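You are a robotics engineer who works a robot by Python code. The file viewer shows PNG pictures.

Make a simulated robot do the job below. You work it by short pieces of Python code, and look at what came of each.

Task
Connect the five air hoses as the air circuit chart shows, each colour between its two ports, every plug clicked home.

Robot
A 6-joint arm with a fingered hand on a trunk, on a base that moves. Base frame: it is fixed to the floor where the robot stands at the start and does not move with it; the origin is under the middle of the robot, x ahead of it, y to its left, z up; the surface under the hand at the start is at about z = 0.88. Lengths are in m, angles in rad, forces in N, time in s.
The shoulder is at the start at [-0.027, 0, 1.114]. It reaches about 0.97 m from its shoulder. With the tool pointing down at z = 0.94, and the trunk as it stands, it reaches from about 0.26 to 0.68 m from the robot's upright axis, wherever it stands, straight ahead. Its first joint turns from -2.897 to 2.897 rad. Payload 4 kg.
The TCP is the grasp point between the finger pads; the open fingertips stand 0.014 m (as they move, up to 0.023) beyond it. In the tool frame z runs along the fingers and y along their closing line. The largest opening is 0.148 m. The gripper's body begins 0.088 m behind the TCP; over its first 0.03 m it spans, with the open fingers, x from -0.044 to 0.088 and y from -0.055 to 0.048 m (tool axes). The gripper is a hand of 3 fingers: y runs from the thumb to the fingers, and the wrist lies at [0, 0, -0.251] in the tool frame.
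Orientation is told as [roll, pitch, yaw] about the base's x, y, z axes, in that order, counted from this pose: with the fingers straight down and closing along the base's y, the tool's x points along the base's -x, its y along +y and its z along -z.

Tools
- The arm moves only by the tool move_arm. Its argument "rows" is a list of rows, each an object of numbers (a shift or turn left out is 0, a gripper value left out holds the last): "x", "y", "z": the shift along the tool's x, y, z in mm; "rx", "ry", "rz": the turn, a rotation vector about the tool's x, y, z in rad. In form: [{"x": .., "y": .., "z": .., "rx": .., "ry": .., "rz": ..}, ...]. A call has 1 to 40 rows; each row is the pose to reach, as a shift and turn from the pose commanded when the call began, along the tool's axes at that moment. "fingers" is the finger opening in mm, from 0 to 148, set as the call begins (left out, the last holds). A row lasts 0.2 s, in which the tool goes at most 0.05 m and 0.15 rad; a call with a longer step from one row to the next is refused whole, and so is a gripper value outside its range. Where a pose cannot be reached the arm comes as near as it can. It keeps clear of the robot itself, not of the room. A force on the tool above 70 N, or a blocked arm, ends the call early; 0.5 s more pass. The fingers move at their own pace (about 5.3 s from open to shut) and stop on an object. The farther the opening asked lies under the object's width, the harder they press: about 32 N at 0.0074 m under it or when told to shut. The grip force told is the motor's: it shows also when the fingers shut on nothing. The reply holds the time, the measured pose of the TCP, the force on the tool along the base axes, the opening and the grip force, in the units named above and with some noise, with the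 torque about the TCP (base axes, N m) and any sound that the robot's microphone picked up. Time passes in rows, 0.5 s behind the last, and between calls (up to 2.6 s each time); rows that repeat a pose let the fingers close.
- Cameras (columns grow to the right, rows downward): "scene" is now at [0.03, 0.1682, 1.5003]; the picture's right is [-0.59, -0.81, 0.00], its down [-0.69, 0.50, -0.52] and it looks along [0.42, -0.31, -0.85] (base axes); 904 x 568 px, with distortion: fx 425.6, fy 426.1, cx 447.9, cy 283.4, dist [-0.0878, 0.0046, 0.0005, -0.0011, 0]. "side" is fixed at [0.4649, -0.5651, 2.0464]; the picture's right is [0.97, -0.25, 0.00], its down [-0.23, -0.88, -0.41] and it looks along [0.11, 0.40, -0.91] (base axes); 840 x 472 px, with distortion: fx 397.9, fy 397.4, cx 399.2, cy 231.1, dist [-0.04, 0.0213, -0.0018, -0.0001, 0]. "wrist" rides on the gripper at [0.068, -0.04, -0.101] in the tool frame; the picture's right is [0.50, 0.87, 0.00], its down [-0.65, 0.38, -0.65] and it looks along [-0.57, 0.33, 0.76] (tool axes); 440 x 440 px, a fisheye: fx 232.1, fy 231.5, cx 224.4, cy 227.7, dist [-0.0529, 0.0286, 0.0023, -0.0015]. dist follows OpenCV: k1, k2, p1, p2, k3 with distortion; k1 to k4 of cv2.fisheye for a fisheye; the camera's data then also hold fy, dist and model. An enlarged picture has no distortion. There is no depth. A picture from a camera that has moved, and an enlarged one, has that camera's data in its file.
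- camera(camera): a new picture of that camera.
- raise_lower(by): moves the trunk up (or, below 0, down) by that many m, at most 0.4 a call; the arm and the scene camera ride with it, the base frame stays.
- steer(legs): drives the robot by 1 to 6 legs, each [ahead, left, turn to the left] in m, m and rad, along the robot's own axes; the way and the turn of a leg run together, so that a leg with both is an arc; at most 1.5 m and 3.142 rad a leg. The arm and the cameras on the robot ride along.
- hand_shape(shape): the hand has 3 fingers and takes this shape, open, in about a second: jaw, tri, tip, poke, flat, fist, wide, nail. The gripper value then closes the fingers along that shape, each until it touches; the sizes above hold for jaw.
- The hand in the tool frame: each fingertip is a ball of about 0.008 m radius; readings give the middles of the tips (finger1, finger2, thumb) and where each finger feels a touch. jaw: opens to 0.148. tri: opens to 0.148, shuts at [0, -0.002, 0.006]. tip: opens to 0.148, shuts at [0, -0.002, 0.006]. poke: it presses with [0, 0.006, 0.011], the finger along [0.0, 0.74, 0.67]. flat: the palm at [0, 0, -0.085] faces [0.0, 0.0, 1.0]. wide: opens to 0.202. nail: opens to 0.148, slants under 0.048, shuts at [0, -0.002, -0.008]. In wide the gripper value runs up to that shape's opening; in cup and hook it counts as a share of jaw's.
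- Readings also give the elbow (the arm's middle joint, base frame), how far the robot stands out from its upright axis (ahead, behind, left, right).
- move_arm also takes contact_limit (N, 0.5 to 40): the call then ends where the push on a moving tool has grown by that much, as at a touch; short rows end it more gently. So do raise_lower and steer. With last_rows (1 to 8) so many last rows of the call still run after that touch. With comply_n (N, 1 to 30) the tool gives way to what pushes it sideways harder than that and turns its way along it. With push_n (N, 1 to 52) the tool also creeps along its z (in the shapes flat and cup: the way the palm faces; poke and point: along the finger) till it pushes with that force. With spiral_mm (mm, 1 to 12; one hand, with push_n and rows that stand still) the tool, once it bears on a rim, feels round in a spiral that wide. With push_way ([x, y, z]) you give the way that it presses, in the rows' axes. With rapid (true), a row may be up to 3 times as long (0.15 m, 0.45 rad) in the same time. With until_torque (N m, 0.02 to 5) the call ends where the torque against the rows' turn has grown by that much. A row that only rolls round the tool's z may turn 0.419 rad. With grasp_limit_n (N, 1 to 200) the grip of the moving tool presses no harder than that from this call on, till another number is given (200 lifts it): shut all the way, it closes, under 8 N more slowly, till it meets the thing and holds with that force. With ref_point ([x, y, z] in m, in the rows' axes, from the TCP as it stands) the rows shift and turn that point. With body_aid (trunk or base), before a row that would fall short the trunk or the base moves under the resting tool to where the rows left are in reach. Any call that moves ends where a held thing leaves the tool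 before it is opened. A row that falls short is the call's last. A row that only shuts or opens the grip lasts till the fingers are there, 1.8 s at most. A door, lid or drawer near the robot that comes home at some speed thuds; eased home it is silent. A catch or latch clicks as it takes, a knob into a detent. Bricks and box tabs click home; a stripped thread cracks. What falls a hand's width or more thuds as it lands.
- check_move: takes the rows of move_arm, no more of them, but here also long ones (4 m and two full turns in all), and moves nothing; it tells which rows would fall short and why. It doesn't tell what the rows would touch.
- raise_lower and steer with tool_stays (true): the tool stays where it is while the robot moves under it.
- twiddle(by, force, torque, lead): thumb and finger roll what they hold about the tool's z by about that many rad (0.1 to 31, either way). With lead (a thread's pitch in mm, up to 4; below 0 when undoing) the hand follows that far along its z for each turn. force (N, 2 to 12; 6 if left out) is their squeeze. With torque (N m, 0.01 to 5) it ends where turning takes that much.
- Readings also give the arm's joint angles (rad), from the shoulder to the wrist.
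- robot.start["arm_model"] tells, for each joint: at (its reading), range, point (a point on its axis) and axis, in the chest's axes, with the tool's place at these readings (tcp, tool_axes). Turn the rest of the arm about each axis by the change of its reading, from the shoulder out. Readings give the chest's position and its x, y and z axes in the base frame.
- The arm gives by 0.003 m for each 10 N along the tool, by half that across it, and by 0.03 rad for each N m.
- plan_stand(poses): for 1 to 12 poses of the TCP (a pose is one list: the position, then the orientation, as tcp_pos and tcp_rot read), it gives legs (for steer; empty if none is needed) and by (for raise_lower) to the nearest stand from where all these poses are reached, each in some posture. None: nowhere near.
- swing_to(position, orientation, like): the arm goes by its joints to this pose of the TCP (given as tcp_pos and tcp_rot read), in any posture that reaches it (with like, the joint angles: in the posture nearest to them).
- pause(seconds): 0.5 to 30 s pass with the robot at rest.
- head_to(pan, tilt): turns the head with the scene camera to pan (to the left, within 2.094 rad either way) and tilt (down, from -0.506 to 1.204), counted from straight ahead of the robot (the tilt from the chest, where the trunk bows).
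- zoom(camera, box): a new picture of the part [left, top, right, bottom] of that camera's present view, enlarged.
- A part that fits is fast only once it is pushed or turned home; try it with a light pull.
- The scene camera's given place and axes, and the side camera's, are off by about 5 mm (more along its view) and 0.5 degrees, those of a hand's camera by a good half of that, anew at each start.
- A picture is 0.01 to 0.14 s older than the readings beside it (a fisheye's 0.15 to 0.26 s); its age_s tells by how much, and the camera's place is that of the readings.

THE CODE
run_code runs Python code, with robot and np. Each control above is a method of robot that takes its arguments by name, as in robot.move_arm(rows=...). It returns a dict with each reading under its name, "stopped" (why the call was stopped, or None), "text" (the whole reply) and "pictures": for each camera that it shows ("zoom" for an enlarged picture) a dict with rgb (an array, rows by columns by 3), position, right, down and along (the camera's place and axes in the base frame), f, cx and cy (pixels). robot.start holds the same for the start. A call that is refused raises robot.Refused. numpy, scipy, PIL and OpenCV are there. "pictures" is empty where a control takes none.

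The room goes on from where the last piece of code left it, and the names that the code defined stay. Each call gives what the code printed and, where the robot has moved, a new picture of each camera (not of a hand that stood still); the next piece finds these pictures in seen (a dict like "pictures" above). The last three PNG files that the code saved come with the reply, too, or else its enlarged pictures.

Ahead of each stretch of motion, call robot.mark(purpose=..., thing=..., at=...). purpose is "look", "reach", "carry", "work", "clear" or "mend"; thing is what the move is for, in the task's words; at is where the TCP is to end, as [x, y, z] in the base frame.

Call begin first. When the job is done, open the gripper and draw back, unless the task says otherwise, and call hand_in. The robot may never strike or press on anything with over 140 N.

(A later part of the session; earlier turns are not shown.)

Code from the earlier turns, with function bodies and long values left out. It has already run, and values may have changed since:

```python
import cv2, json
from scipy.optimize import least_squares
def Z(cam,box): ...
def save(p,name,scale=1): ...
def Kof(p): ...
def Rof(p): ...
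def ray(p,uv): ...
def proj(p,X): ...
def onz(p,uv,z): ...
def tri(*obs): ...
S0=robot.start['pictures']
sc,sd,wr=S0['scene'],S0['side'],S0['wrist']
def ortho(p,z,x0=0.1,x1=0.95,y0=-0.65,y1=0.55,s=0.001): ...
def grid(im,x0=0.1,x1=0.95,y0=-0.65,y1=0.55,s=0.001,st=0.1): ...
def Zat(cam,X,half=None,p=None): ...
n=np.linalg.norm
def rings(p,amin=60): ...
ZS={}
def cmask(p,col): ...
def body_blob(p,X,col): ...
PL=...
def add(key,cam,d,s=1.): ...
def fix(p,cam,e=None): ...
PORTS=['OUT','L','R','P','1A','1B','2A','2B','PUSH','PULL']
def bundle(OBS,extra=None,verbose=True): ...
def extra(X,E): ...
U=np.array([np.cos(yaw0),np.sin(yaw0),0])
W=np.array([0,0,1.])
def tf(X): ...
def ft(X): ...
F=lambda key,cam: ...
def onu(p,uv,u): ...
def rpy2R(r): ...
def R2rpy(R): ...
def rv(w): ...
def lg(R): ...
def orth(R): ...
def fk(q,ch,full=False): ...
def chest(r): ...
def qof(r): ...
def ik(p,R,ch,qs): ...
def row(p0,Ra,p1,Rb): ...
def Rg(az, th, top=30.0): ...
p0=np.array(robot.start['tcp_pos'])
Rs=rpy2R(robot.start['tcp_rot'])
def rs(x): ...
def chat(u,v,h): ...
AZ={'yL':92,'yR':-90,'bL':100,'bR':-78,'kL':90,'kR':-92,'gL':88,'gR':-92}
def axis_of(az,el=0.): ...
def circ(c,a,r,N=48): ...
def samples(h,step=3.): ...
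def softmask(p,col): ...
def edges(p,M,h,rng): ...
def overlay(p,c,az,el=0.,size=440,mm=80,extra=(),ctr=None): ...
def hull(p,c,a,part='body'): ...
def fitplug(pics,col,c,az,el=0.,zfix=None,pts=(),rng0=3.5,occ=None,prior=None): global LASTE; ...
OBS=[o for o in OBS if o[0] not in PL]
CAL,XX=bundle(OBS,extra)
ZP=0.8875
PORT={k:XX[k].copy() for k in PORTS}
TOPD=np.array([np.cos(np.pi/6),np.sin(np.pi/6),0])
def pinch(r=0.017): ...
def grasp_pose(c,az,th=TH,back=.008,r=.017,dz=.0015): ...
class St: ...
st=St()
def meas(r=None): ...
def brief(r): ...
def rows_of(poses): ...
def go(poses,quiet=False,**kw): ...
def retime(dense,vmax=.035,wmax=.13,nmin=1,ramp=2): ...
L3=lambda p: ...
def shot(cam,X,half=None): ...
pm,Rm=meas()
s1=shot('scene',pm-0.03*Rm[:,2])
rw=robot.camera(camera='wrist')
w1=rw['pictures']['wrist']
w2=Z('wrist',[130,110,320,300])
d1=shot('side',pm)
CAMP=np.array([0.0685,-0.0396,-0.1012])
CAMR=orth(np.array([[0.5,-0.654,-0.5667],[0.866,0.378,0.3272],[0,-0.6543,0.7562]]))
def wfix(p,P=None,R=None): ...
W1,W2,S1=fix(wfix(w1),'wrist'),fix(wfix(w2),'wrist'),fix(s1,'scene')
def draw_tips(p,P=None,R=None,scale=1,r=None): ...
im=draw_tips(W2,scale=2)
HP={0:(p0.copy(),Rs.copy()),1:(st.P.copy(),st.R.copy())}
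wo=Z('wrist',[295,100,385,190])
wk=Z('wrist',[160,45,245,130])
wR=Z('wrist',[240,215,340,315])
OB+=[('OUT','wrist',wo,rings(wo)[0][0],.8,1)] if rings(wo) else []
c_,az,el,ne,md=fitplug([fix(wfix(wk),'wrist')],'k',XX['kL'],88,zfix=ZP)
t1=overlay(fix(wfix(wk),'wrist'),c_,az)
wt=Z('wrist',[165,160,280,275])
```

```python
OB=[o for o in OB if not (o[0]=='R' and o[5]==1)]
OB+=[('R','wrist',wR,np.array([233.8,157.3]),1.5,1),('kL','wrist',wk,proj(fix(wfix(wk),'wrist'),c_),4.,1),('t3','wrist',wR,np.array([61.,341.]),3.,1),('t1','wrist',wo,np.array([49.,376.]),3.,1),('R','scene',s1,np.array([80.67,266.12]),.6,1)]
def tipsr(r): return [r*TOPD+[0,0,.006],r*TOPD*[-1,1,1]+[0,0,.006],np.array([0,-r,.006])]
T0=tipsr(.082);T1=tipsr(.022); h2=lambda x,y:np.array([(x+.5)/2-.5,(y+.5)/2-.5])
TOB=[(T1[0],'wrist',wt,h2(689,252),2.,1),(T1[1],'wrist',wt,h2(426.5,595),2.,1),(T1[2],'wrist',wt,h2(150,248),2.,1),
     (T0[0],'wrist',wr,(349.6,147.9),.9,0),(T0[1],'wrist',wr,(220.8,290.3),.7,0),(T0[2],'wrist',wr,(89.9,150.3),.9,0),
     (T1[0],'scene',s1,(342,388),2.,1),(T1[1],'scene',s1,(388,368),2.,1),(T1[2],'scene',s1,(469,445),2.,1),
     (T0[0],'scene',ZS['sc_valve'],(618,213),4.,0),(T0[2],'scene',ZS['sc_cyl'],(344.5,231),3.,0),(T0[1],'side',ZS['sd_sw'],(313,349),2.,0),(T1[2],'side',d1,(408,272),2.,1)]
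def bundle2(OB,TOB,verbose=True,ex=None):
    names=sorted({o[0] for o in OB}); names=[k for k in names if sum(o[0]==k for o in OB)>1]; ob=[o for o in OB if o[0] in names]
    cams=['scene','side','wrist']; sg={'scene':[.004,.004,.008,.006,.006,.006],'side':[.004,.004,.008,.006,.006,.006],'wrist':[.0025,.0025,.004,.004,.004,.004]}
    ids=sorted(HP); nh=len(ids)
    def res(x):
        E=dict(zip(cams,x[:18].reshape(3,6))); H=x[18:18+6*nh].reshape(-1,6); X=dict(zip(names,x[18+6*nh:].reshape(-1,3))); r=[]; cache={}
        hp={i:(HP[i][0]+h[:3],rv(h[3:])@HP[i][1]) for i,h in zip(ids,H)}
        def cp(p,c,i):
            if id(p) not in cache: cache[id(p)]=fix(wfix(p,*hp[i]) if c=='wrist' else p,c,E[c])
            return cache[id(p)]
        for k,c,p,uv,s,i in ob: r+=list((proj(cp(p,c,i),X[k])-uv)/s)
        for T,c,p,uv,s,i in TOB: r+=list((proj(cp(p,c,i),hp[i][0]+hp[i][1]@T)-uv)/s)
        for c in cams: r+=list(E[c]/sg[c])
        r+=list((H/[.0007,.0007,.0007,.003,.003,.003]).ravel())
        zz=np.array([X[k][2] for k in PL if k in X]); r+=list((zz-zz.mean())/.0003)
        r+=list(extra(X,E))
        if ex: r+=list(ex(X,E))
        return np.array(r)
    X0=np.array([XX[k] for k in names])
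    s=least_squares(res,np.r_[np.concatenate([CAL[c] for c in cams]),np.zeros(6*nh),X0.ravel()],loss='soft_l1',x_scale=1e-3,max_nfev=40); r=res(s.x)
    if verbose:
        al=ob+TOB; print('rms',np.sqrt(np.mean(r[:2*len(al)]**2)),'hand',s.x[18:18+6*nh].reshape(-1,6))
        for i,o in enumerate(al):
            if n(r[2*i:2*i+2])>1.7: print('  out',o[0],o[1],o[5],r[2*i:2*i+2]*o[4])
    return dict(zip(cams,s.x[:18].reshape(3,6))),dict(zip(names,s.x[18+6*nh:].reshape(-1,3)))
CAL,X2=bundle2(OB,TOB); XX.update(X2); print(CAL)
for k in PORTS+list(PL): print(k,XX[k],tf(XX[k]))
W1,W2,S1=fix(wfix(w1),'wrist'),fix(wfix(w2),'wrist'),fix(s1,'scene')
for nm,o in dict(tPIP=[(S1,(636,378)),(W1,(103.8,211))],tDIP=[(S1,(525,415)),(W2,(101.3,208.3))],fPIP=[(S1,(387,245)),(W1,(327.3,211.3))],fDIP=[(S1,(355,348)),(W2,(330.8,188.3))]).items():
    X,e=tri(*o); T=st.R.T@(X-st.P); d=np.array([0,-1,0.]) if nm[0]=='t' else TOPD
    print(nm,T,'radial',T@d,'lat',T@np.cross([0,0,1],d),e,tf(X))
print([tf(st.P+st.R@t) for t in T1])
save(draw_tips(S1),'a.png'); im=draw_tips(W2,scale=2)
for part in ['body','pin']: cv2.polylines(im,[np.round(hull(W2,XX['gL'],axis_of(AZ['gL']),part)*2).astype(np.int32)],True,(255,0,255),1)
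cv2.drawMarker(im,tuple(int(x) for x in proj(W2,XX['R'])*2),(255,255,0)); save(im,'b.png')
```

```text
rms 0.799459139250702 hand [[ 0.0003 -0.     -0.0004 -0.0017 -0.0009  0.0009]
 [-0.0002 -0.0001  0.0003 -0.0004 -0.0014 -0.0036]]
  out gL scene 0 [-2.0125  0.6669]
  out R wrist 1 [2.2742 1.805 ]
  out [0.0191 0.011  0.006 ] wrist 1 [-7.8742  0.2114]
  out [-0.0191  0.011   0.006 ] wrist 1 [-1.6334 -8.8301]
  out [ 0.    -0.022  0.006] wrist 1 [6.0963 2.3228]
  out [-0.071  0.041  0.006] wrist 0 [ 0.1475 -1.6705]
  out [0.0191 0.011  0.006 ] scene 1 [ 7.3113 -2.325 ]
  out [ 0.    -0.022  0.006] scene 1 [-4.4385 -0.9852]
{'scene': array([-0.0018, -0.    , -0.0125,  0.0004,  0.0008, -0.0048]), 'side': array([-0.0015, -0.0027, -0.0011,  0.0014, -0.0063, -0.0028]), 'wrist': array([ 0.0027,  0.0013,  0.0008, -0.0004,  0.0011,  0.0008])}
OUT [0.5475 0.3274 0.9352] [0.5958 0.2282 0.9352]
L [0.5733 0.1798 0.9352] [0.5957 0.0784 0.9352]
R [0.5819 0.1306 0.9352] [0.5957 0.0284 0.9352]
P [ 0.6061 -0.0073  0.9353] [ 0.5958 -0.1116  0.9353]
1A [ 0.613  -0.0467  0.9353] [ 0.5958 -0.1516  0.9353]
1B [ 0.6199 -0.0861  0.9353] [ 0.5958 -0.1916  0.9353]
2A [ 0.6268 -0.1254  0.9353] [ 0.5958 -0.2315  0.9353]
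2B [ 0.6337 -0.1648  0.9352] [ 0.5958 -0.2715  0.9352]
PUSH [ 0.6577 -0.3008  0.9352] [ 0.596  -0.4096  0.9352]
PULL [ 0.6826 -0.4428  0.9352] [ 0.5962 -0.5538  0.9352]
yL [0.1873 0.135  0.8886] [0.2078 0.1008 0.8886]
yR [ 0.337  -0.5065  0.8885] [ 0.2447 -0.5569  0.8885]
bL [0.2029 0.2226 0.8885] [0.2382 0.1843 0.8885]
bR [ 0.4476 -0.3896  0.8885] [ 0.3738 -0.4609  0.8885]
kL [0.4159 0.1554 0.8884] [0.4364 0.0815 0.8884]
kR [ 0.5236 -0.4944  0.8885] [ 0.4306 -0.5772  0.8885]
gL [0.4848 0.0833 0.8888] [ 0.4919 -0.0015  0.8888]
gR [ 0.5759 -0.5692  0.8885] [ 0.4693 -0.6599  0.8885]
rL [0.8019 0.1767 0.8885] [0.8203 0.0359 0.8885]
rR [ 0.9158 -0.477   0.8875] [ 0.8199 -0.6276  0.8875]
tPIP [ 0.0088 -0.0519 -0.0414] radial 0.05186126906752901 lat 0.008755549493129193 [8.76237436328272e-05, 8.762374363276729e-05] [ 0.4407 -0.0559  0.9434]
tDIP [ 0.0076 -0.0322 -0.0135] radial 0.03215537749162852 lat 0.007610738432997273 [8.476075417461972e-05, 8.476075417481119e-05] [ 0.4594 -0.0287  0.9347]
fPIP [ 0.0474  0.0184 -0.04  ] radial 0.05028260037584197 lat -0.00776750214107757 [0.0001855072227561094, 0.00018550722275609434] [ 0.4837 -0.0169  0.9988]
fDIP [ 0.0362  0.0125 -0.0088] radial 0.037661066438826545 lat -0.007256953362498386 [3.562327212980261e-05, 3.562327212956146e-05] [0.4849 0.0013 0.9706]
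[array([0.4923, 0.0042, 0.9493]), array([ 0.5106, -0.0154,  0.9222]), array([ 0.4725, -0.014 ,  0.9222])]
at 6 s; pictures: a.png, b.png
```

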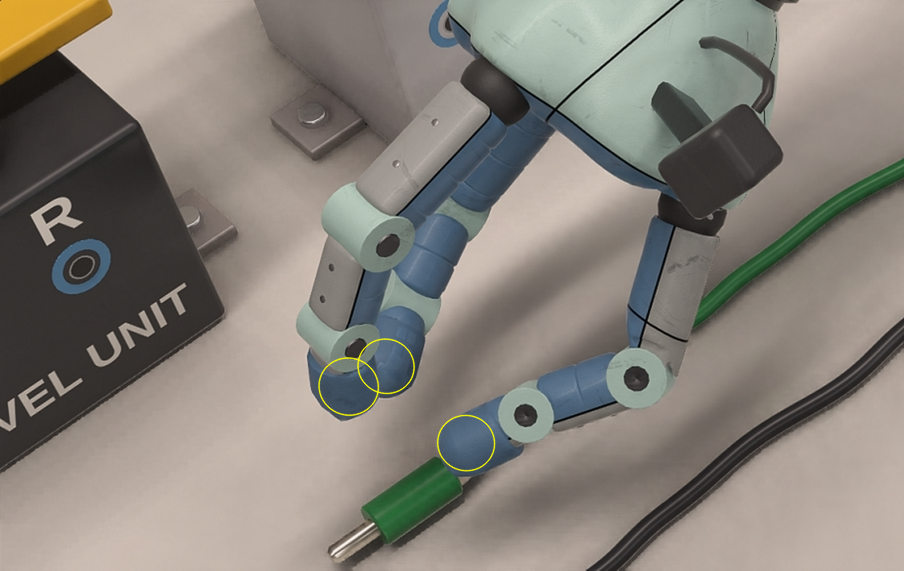

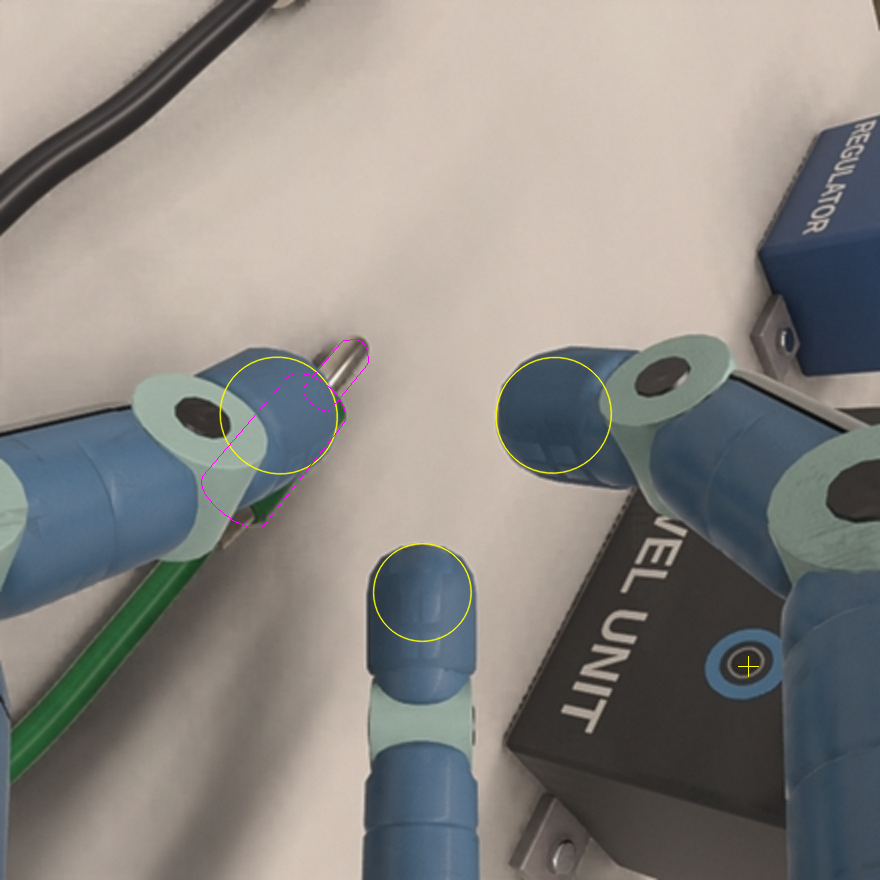

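```python
ZP=0.8885; PORT={k:XX[k].copy() for k in PORTS}; TH=54.
def line(P1,R1=None,vmax=.02,wmax=.1,nmin=1,ramp=2,P0=None,Ra=None):
    P0=st.P if P0 is None else P0; Ra=st.R if Ra is None else Ra; R1=Ra if R1 is None else R1
    w=lg(Ra.T@R1); return retime([(P0+(P1-P0)*s,Ra@rv(w*s)) for s in np.linspace(0,1,11)],vmax,wmax,nmin,ramp)
c_=XX['gL'].copy(); c_[2]=ZP
pg,Rgl=grasp_pose(c_,AZ['gL'],TH,back=.0085); print(tf(pg))
robot.mark(purpose='reach',thing='green hose, left plug',at=L3(pg))
ps=line(pg+.005*W,Rgl,vmax=.012)
r=go(ps,fingers=24)
r=go([(pg+(.005-.001*i)*W,Rgl) for i in range(1,7)],contact_limit=2.5)
s1=shot('scene',st.P); w2=Z('wrist',[150,130,300,280])
save(draw_tips(fix(s1,'scene')),'a.png'); save(w2,'b.png',2)
```

```text
[ 0.4916 -0.0098  0.9004]
t 7.2 stop None tcp(uvz) [ 0.4924 -0.0109  0.9052] err mm [ 0.8 -1.1 -0.2] rot [0.003 0.001 0.001] F [-0.7 -0.4 -0.2] w 0.024 g 0.0 q [ 0.23  0.79  1.58 -2.2  -1.29  1.65]
    fingertips [[0.0171, 0.0104, 0.0062], [-0.0176, 0.0099, 0.006], [-0.001, -0.0196, 0.0056]]
    joints allow a turn about the tool's z of [1.222, -4.538]
    []
t 9.1 stop stopped in row 6: the force on the tool changed by as much as was asked; the commanded pose now lies on the row's line, as far along as the tool got tcp(uvz) [ 0.4907 -0.0104  0.8997] err mm [0. 0. 0.] rot [0. 0. 0.] F [ 0.9 -0.3  1.4] w 0.024 g 0.2 q [ 0.23  0.8   1.58 -2.2  -1.28  1.64]
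    fingertips [[0.0171, 0.0104, 0.0062], [-0.0176, 0.0099, 0.006], [0.0, -0.0186, 0.0061]]
    touch [None, None, [-0.0054, -0.0206, 0.0154]]
    joints allow a turn about the tool's z of [1.222, -4.538]
    stopped in row 6 the force on the tool changed by as much as was asked; the commanded pose now lies on the row's line, as far along as the tool got
    []
at 9 s; pictures: scene, wrist, side, a.png, b.png
```

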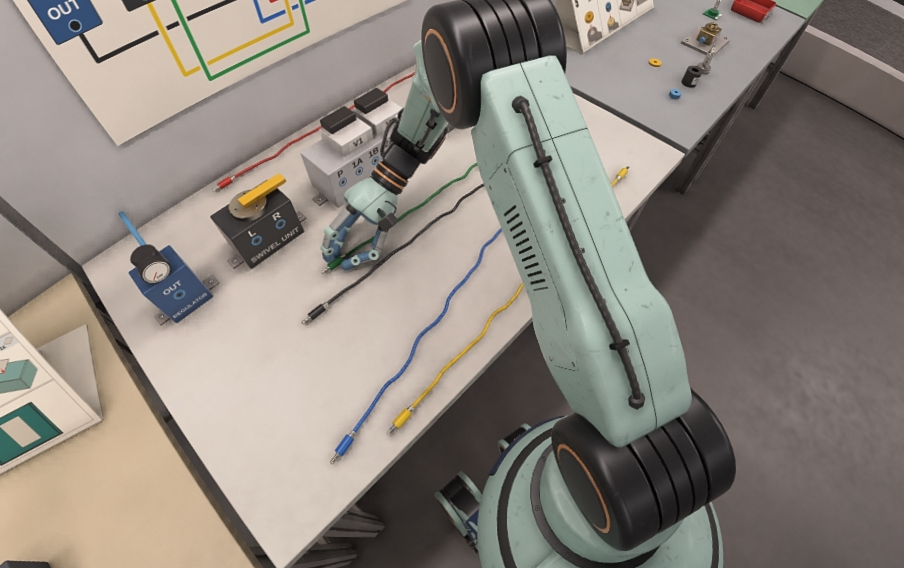

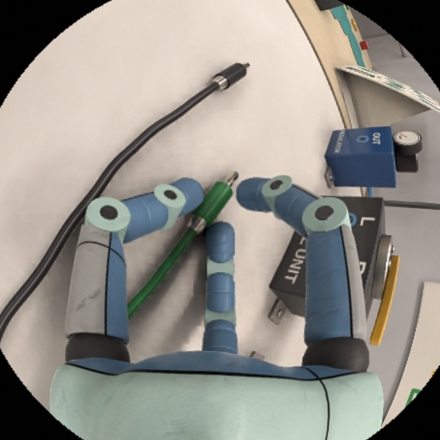

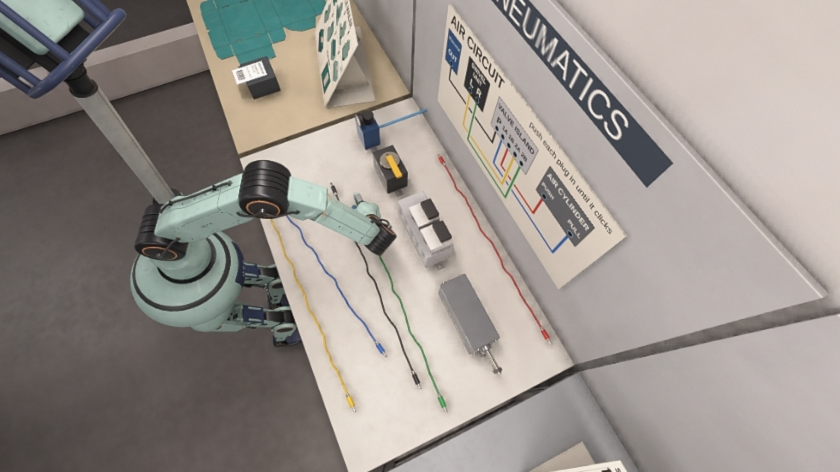

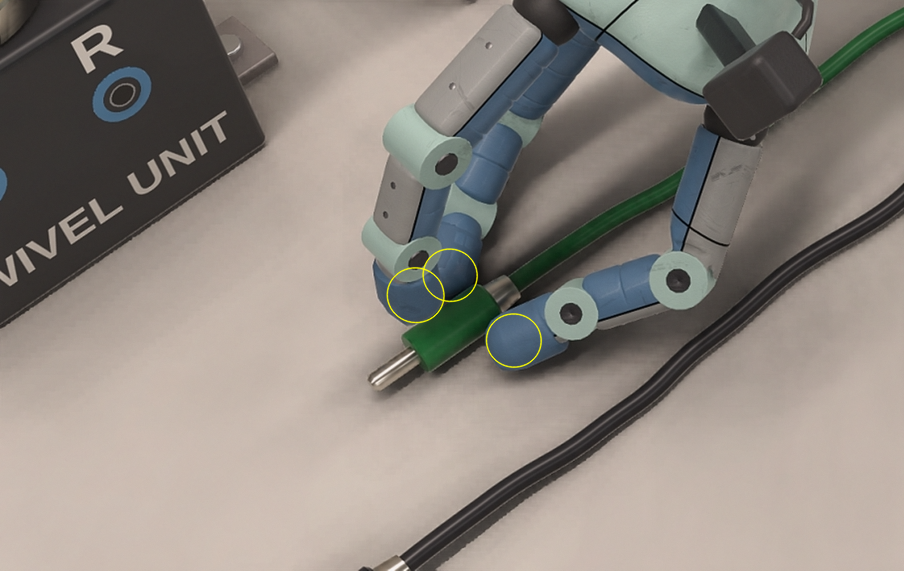

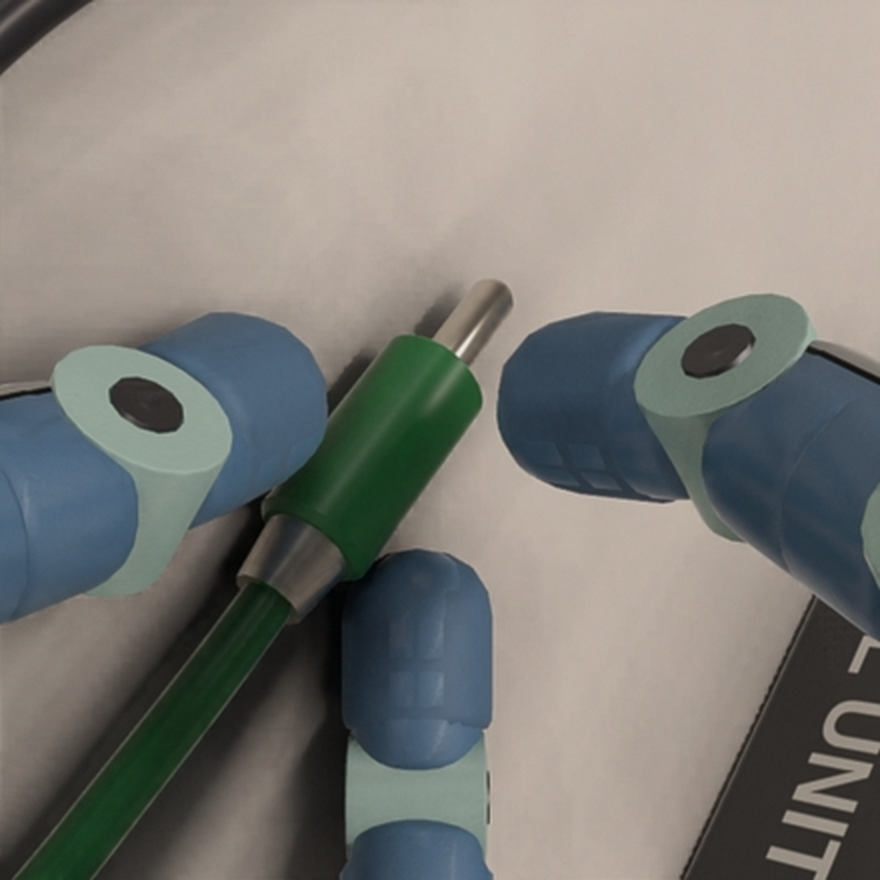

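```python
import re
st.P=pg-.0005*W; st.R=Rgl
def brief(r):
    p,R=meas(r); print('t',r['t'],'tcp',tf(p),'err',(tf(p-st.P)*1000).round(1),'rot',tf(lg(R@st.R.T)).round(3),'F',tf(r['contact_force']).round(1),'w',r['width'],'g',r['gripper_force'],'q',qof(r).round(2))
    print('    tips',(np.array(r['fingertips'])*1000).round(1).tolist(),'touch',r.get('touch'))
    known=('t','tcp_pos','tcp_rot','contact_force','wrist_torque','width','gripper_force','shape','joint angles','elbow','trunk travel left (down, up)','robot x, y, heading','stands out','chest position','chest axes','head pan, tilt','fingertips','touch',"joints allow a turn about the tool's z of")
    for l in r['text'].split('\n'):
        if l.split(':')[0] not in known: print('    !!',l)
def go(poses,quiet=False,**kw):
    r=None
    for i in range(0,len(poses),40):
        ps=poses[i:i+40]; start=(st.P.copy(),st.R.copy()); r=robot.move_arm(rows=rows_of(ps),**kw); st.last=r
        if r['stopped']:
            m=re.search(r'row (\d+)',r['stopped']); pm,Rm=meas(r)
            if m and "row's line" in r['stopped']:
                al=[start]+list(ps); best=None
                for a_,b_ in zip(al[:int(m.group(1))],al[1:]):
                    d=b_[0]-a_[0]; f=np.clip((pm-a_[0])@d/max(d@d,1e-12),0,1); q=a_[0]+f*d
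                    if best is None or n(q-pm)<best[0]: best=(n(q-pm),q,a_[1]@rv(f*lg(a_[1].T@b_[1])))
                st.P,st.R=best[1],best[2]
            else: st.P,st.R=pm,Rm
            break
        st.P,st.R=np.array(ps[-1][0]),ps[-1][1]
    if not quiet or r['stopped']: brief(r)
    return r
def inhand(col,c=None,az=None,el=0.,use_scene=True,show=True,pts=(),port=None,rng0=3.):
    w=Z('wrist',[165,130,295,260]); Wp=fix(wfix(w),'wrist'); pics=[Wp]
    if c is None:
        c=st.P+st.R@st.ct; a=tf(st.R@st.at); az=np.degrees(np.arctan2(a[1],a[0])); el=np.degrees(np.arcsin(a[2]))
    Sp=fix(shot('scene',c),'scene'); Dp=fix(shot('side',c),'side')
    if use_scene: pics.append(Sp)
    def occ(p):
        hs=[]
        for t in st.last['fingertips']:
            X=st.P+st.R@np.array(t); d=X-p['position']
            if n(d)<n(c-p['position'])-.004: hs.append(cv2.convexHull(proj(p,circ(X,d/n(d),.0095)).astype(np.float32)))
        return hs
    tp=np.array(st.last['fingertips']); mid=st.P+st.R@(tp[1]+tp[2])/2; lat=st.R@np.cross([0,0,1.],TOPD)
    def prior(c,a):
        q=c+a*((mid-c)@a); return [(q-mid)@lat/.003]*20
    c,az,el,ne,md=fitplug(pics,col,c,az,el,occ=occ,prior=prior,rng0=rng0,pts=[(Wp,uv,s) for uv,s in pts])
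    a=axis_of(az,el); st.ct=st.R.T@(c-st.P); st.at=st.R.T@a; q=c+a*((mid-c)@a)
    X=st.P+st.R@tp[0]
    print('plug',tf(c),'az %.1f el %.1f'%(az,el),ne,round(md,2),'tip',tf(c+.029*a),'| pinch back %.1f lat %.1f up %.1f'%((c-mid)@a*1e3,(mid-q)@lat*1e3,(mid-q)[2]*1e3),'| top finger gap %.1f, behind front %.1f'%(n(np.cross(X-c,a))*1e3-14.7,(14-8-(X-c)@a*1e3)))
    st.pics=(Wp,Sp,Dp); st.wraw=w
    ex=[PORT[port]] if port else []
    if show: save(np.hstack([overlay(Wp,c,az,el,size=760,mm=75,extra=ex,ctr=c+.015*a),np.vstack([overlay(Sp,c,az,el,size=380,mm=90,extra=ex),overlay(Dp,c,az,el,size=380,mm=90,extra=ex)])]),'a.png')
    return c,az,el
r=go([(pg-.0007*W,Rgl)]*4,fingers=11)
c,az,el=inhand('g',c_,AZ['gL'])
```

```text
t 10.8 tcp [ 0.4921 -0.0119  0.9011] err [ 0.5 -2.   1.4] rot [ 0.002 -0.     0.001] F [ 0.3 -1.1  3.4] w 0.0123 g 5.3 q [ 0.23  0.8   1.58 -2.2  -1.28  1.64]
    tips [[6.3, 4.1, 3.7], [-7.1, 7.7, 4.1], [-0.9, -9.7, 4.1]] touch [None, [-0.0068, 0.004, 0.0102], [-0.0041, -0.0066, 0.006]]
    !! mean force: [0.4, 0.41, 2.94]
plug [ 0.4923 -0.0008  0.8875] az 92.2 el -13.3 [27, 36] 0.13 tip [0.4912 0.0274 0.8808] | pinch back 9.4 lat 0.1 up 4.4 | top finger gap 0.6, behind front 11.3
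at 11 s; pictures: scene, wrist, side, a.png
```

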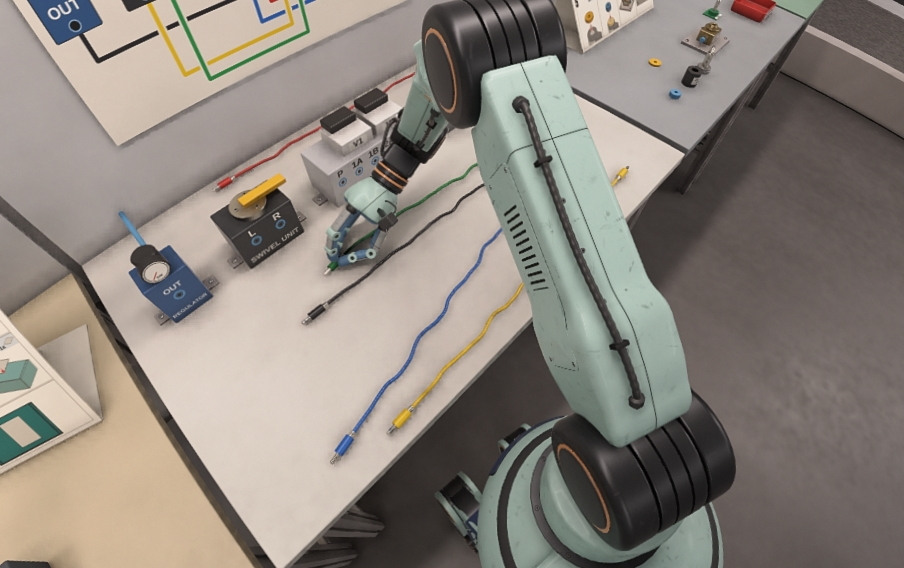

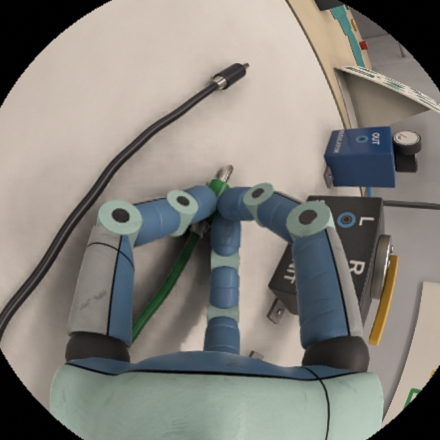

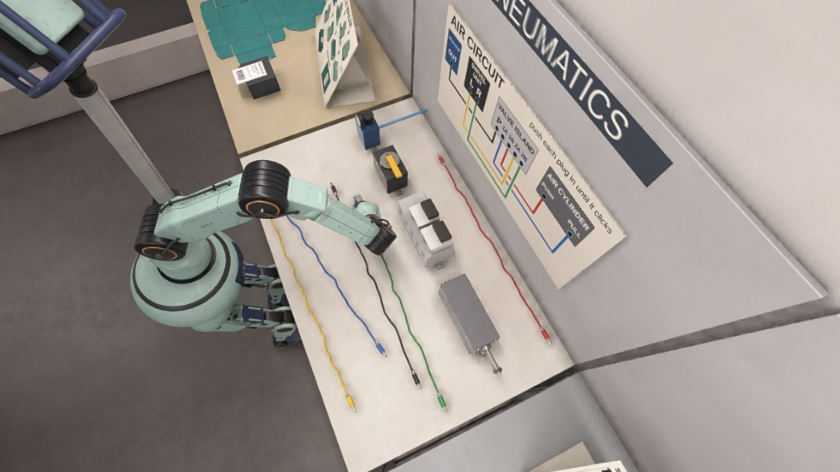

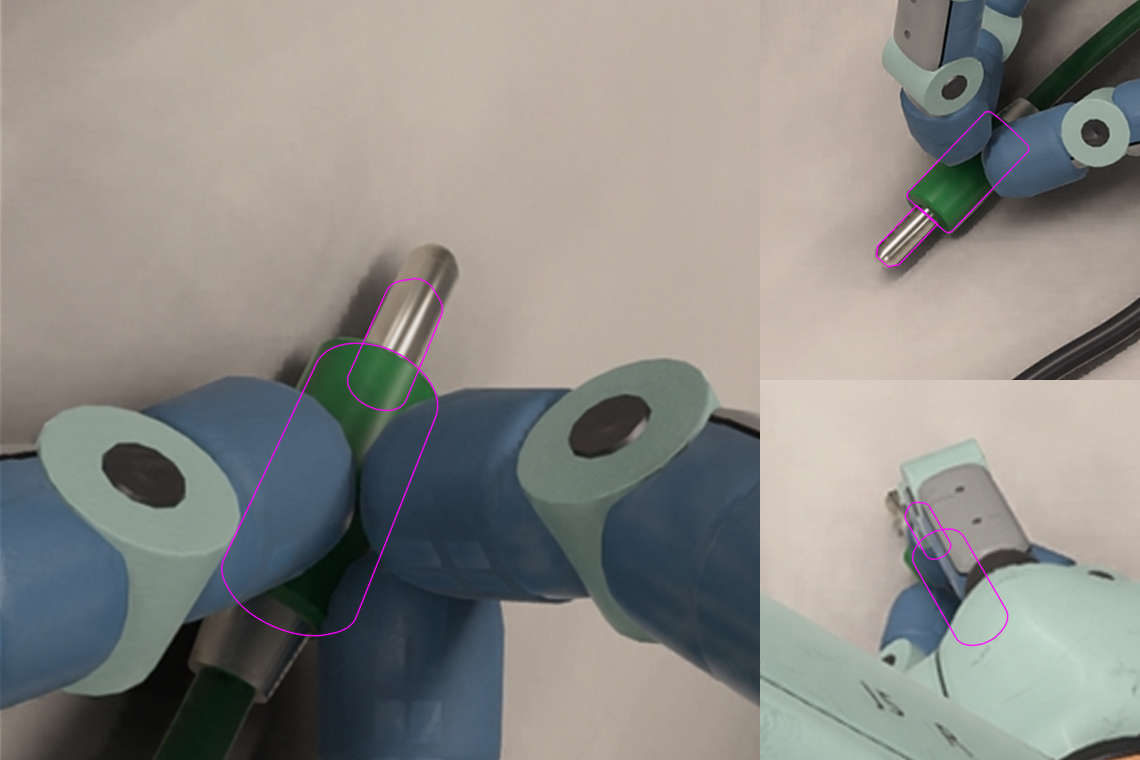

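```python
def unover(p,c,az,el,xy,size,mm,ctr=None):
    a=axis_of(az,el); s=p['f']/np.dot(c-p['position'],p['along'])/1000; k=size/(mm*s); u=proj(p,c+.006*a if ctr is None else ctr)
    return (np.array(xy)-size/2)/k+u
Wp,Sp,Dp=st.pics; a_=axis_of(az,el)
uw=lambda xy:unover(Wp,c,az,el,xy,760,75,c+.015*a_); us=lambda xy:unover(Sp,c,az,el,np.array(xy)-[760,0],380,90); ud=lambda xy:unover(Dp,c,az,el,np.array(xy)-[760,380],380,90)
tip,e=tri((Wp,uw((436,256))),(Sp,us((883,259))),(Dp,ud((892,494)))); print(tf(tip),e)
rear,e=tri((Wp,uw((226,672))),(Sp,us((1033,104)))); print(tf(rear),e,n(tip-rear))
for t in st.last['fingertips']: print(tf(st.P+st.R@np.array(t)))
for t in st.last['touch'][1:]: print('touch',tf(st.P+st.R@np.array(t)))
save(draw_tips(Sp),'a.png'); save(draw_tips(fix(wfix(Z('wrist',[120,130,330,340])),'wrist'),scale=2),'b.png')
```

```text
[0.4872 0.0283 0.8868] [0.0010192053440425644, 0.00024024156135840505, 0.0011243891930418242]
[ 0.4941 -0.0232  0.8894] [0.000965589760308122, 0.0009655897603080572] 0.05201426587627134
[ 0.4923 -0.0024  0.9036]
[ 0.5019 -0.0082  0.8954]
[ 0.4837 -0.0095  0.8927]
touch [ 0.4987 -0.0041  0.8906]
touch [ 0.488  -0.0089  0.8906]
at 11 s; pictures: a.png, b.png
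```

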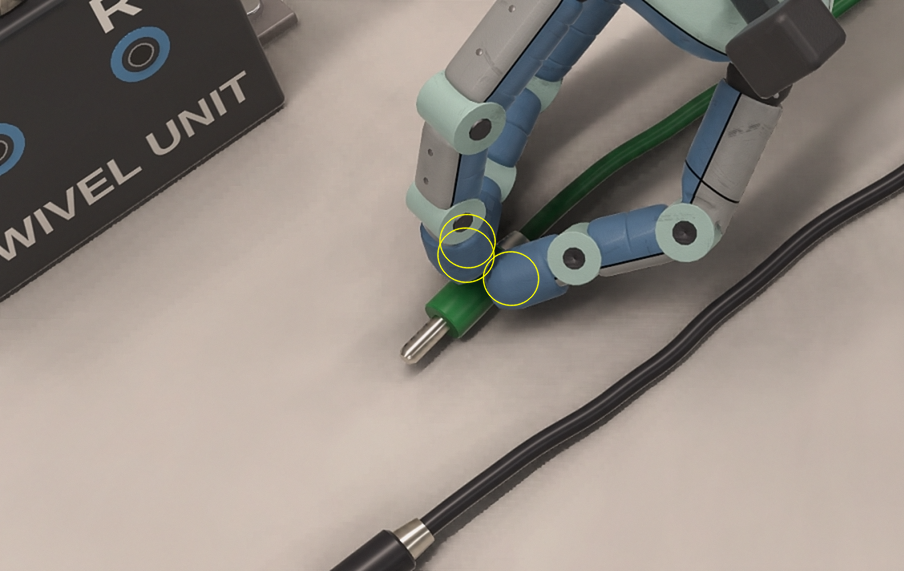

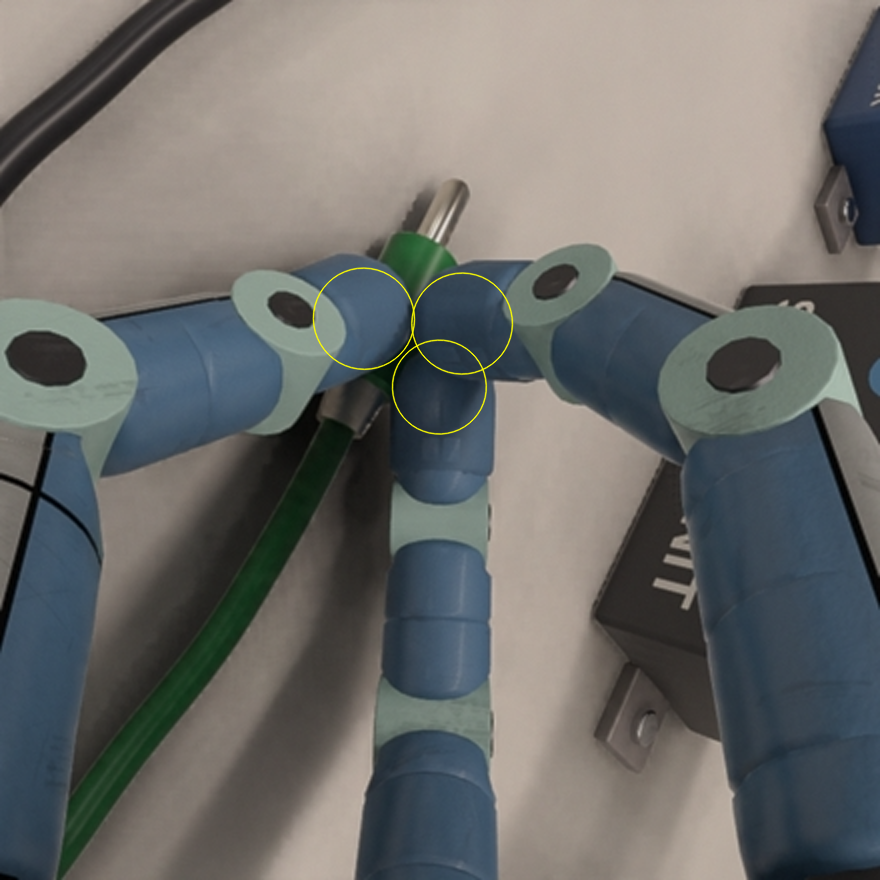

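```python
robot.mark(purpose='carry',thing='green hose, left plug to swivel unit R',at=L3(PORT['R']-.045*U+.012*W))
a_=(tip-rear)/n(tip-rear); st.ct=st.R.T@(tip-.029*a_-st.P); st.at=st.R.T@a_
P_=st.P.copy()
r=go([(P_+h*W,st.R) for h in [.002,.006,.012,.018,.022]])
c,az,el=inhand('g'); Wp,Sp,Dp=st.pics; save(Sp,'b.png')
```

```text
t 12.0 tcp [ 0.4927 -0.0114  0.918 ] err [0. 0. 0.] rot [0. 0. 0.] F [0.2 1.  0.3] w 0.0109 g 0.0 q [ 0.23  0.76  1.59 -2.21 -1.3   1.67]
    tips [[10.9, 5.4, 6.7], [-11.6, 7.1, 6.5], [0.6, -12.6, 6.0]] touch None
    !! stopped in row 5: the held thing left the tool; the commanded pose is now the measured one
plug [ 0.49   -0.0058  0.9015] az 113.1 el -36.1 [14, 8] 0.26 tip [0.4808 0.0157 0.8844] | pinch back 8.7 lat 0.3 up 2.8 | top finger gap 7.3, behind front 14.8
at 12 s; pictures: scene, wrist, side, a.png, b.png
```

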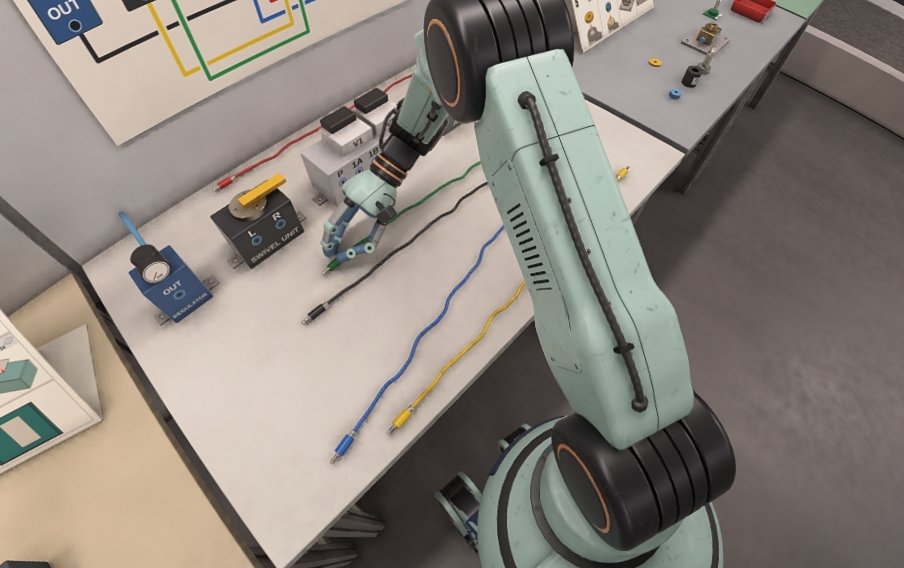

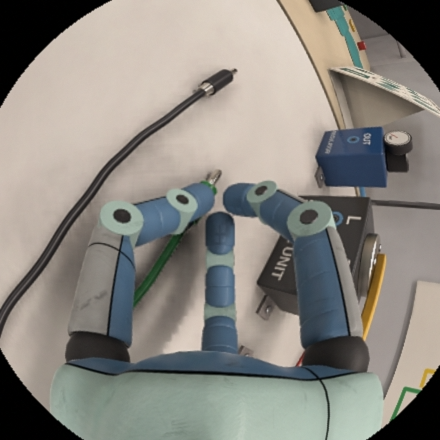

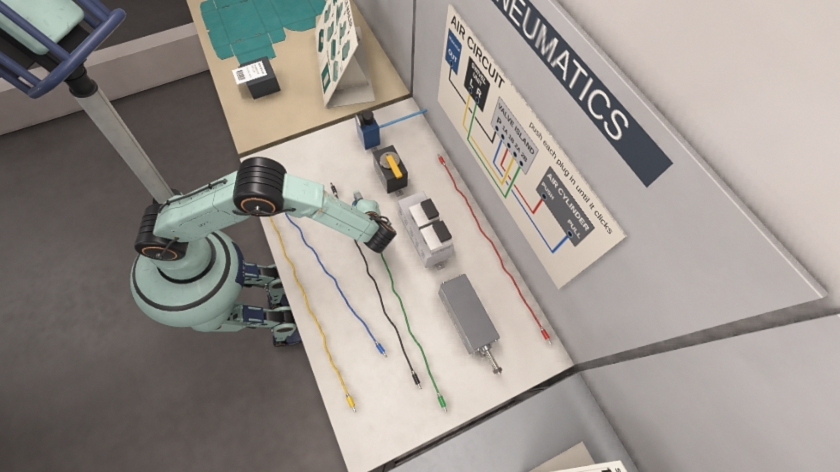

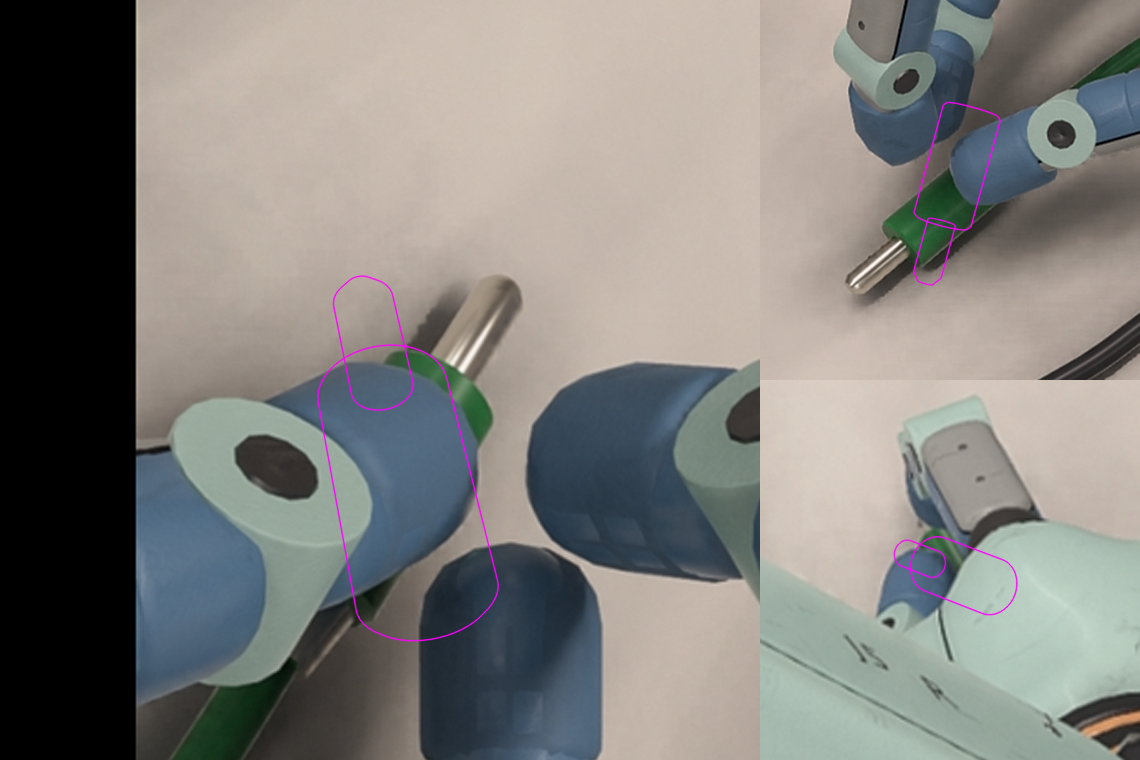

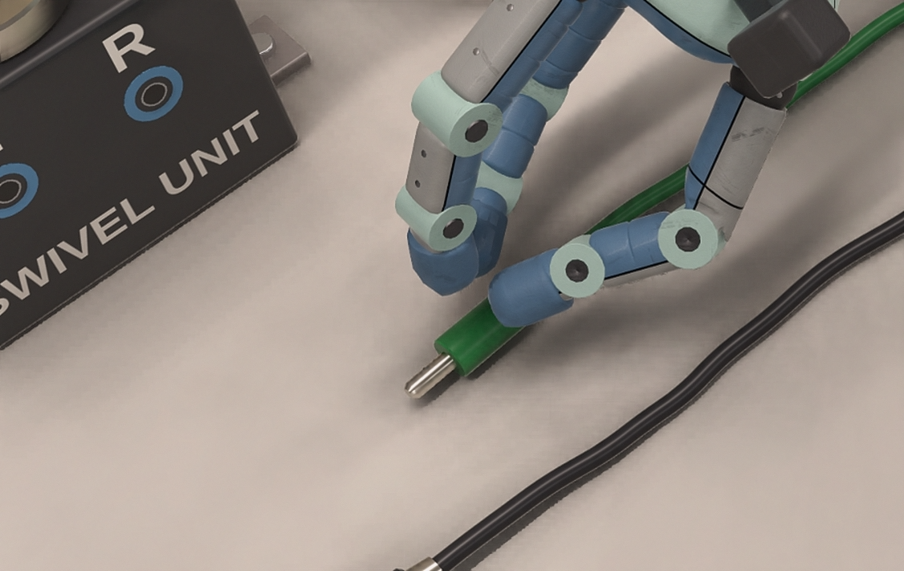

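```python
BIAS=ft([.0003,-.0015,-.0004])
def meas(r=None):
    r=r or st.last; return np.array(r['tcp_pos'])-BIAS,rpy2R(r['tcp_rot'])
st.P=np.r_[pg[:2],.9184]; st.R=Rgl
c_,az_,el,ne,md=fitplug([Sp],'g',XX['gL'],90,zfix=ZP,pts=[(Sp,np.array([409,394.]),.029)]); print(tf(c_),az_,ne,md)
save(overlay(Sp,c_,az_),'c.png')
pg,Rgl=grasp_pose(c_,az_,TH,back=.008); pg[2]=.8997
robot.mark(purpose='mend',thing='green hose, left plug: grip anew',at=L3(pg))
r=go(line(pg,Rgl,vmax=.006,nmin=5),fingers=24)
c,az,el=inhand('g',c_,az_)
```

```text
[0.4915 0.001  0.8885] 94.61303050472404 [56] 0.13652193383651118
t 13.5 tcp [ 0.4926 -0.0071  0.902 ] err [ 0.4 -0.3  2.3] rot [ 0.004  0.001 -0.004] F [-0.5  0.4  1.4] w 0.0236 g 0.0 q [ 0.21  0.84  1.49 -2.28 -1.35  1.65]
    tips [[16.4, 10.1, 6.3], [-17.7, 10.1, 6.1], [-0.5, -18.8, 5.8]] touch [None, None, [-0.0049, -0.0211, 0.0151]]
plug [ 0.492  -0.0009  0.8862] az 95.2 el -0.4 [78, 15] 0.2 tip [0.4894 0.028  0.886 ] | pinch back 7.1 lat 0.3 up 1.8 | top finger gap 10.7, behind front -4.3
at 14 s; pictures: scene, wrist, side, c.png, a.png
```

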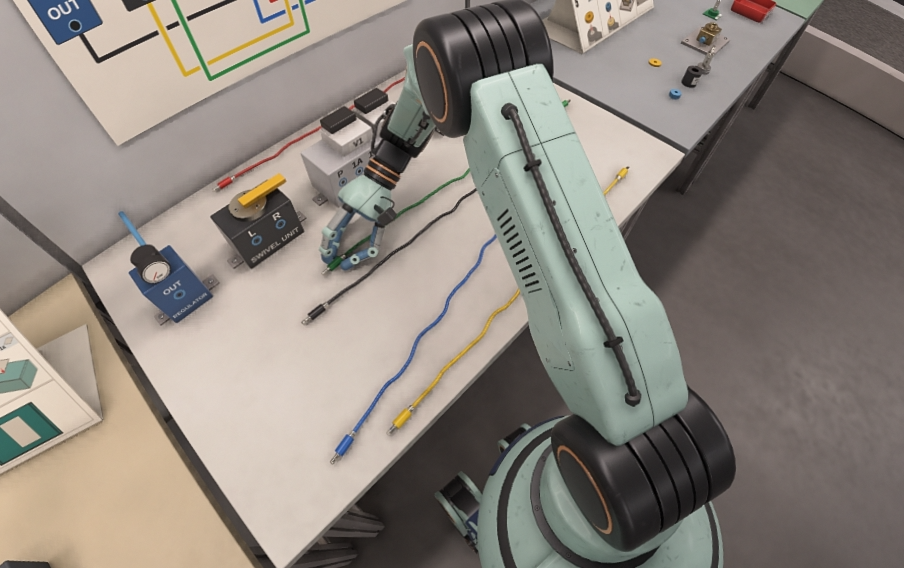

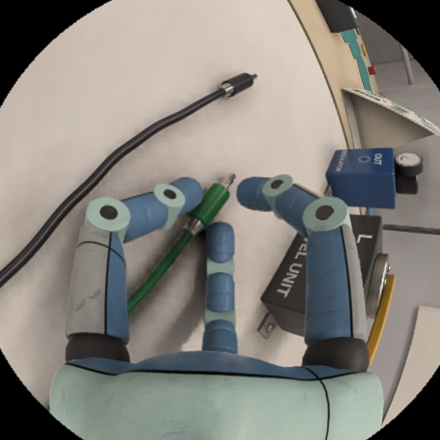

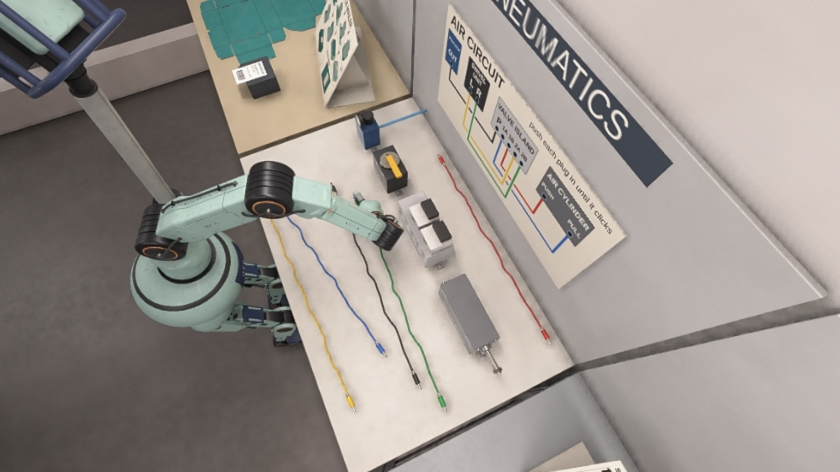

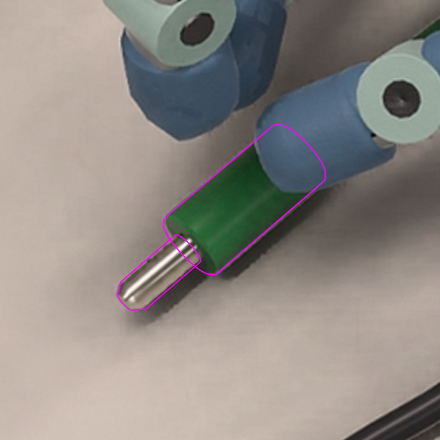

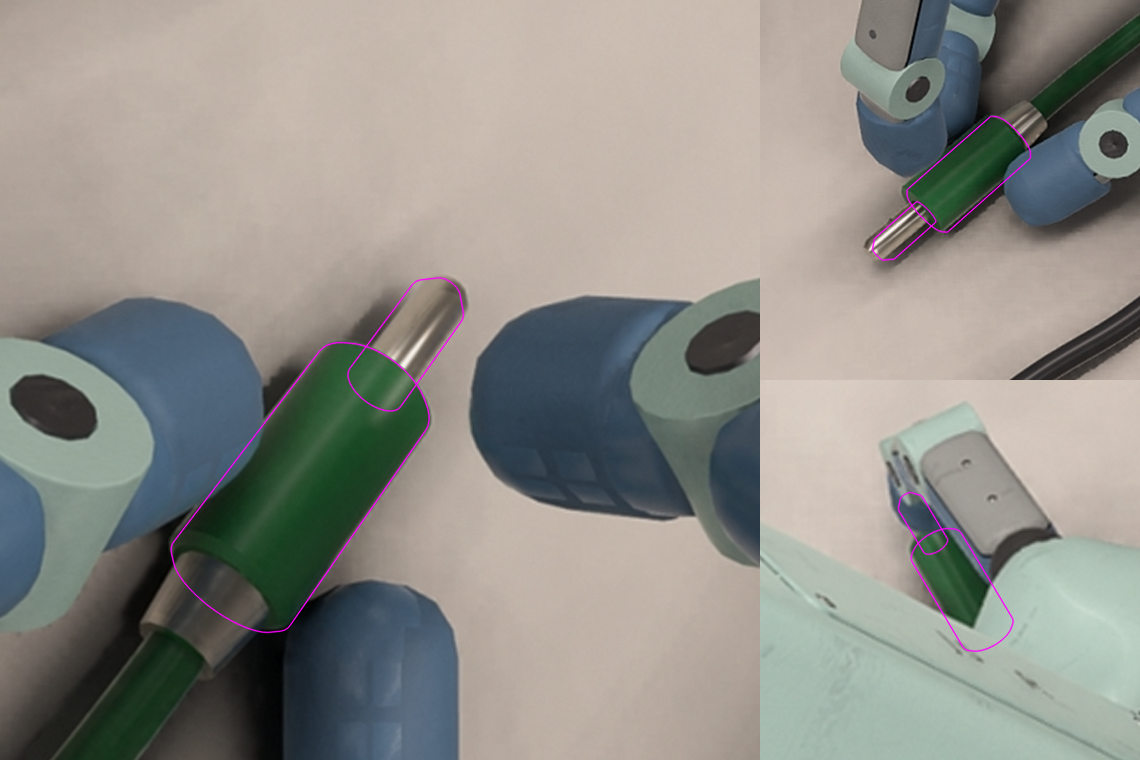

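```python
r=go([(pg-h*W,Rgl) for h in [.0005,.0012,.0018,.002,.002]],fingers=12,grasp_limit_n=3)
c,az,el=inhand('g',c,az)
for t in st.last['fingertips']: print(tf(st.P+st.R@np.array(t)))
```

```text
t 15.1 tcp [ 0.493  -0.0075  0.8993] err [ 0.9 -0.7  1.6] rot [ 0.001 -0.    -0.003] F [-0.  -0.1  1.1] w 0.0146 g 3.3 q [ 0.21  0.84  1.49 -2.27 -1.35  1.65]
    tips [[10.4, 6.6, 3.7], [-11.8, 8.1, 6.0], [-0.2, -14.1, 4.4]] touch [None, [-0.0102, 0.002, 0.0071], [-0.0036, -0.0094, 0.0055]]
plug [ 0.4925 -0.0001  0.8871] az 96.7 el 3.4 [27, 29] 0.14 tip [0.4892 0.0287 0.8888] | pinch back 6.3 lat -0.8 up 2.5 | top finger gap 3.5, behind front 1.4
[0.4918 0.0034 0.9055]
[ 0.5049 -0.0046  0.8892]
[ 0.4801 -0.0085  0.8893]
at 15 s; pictures: scene, wrist, side, a.png
```

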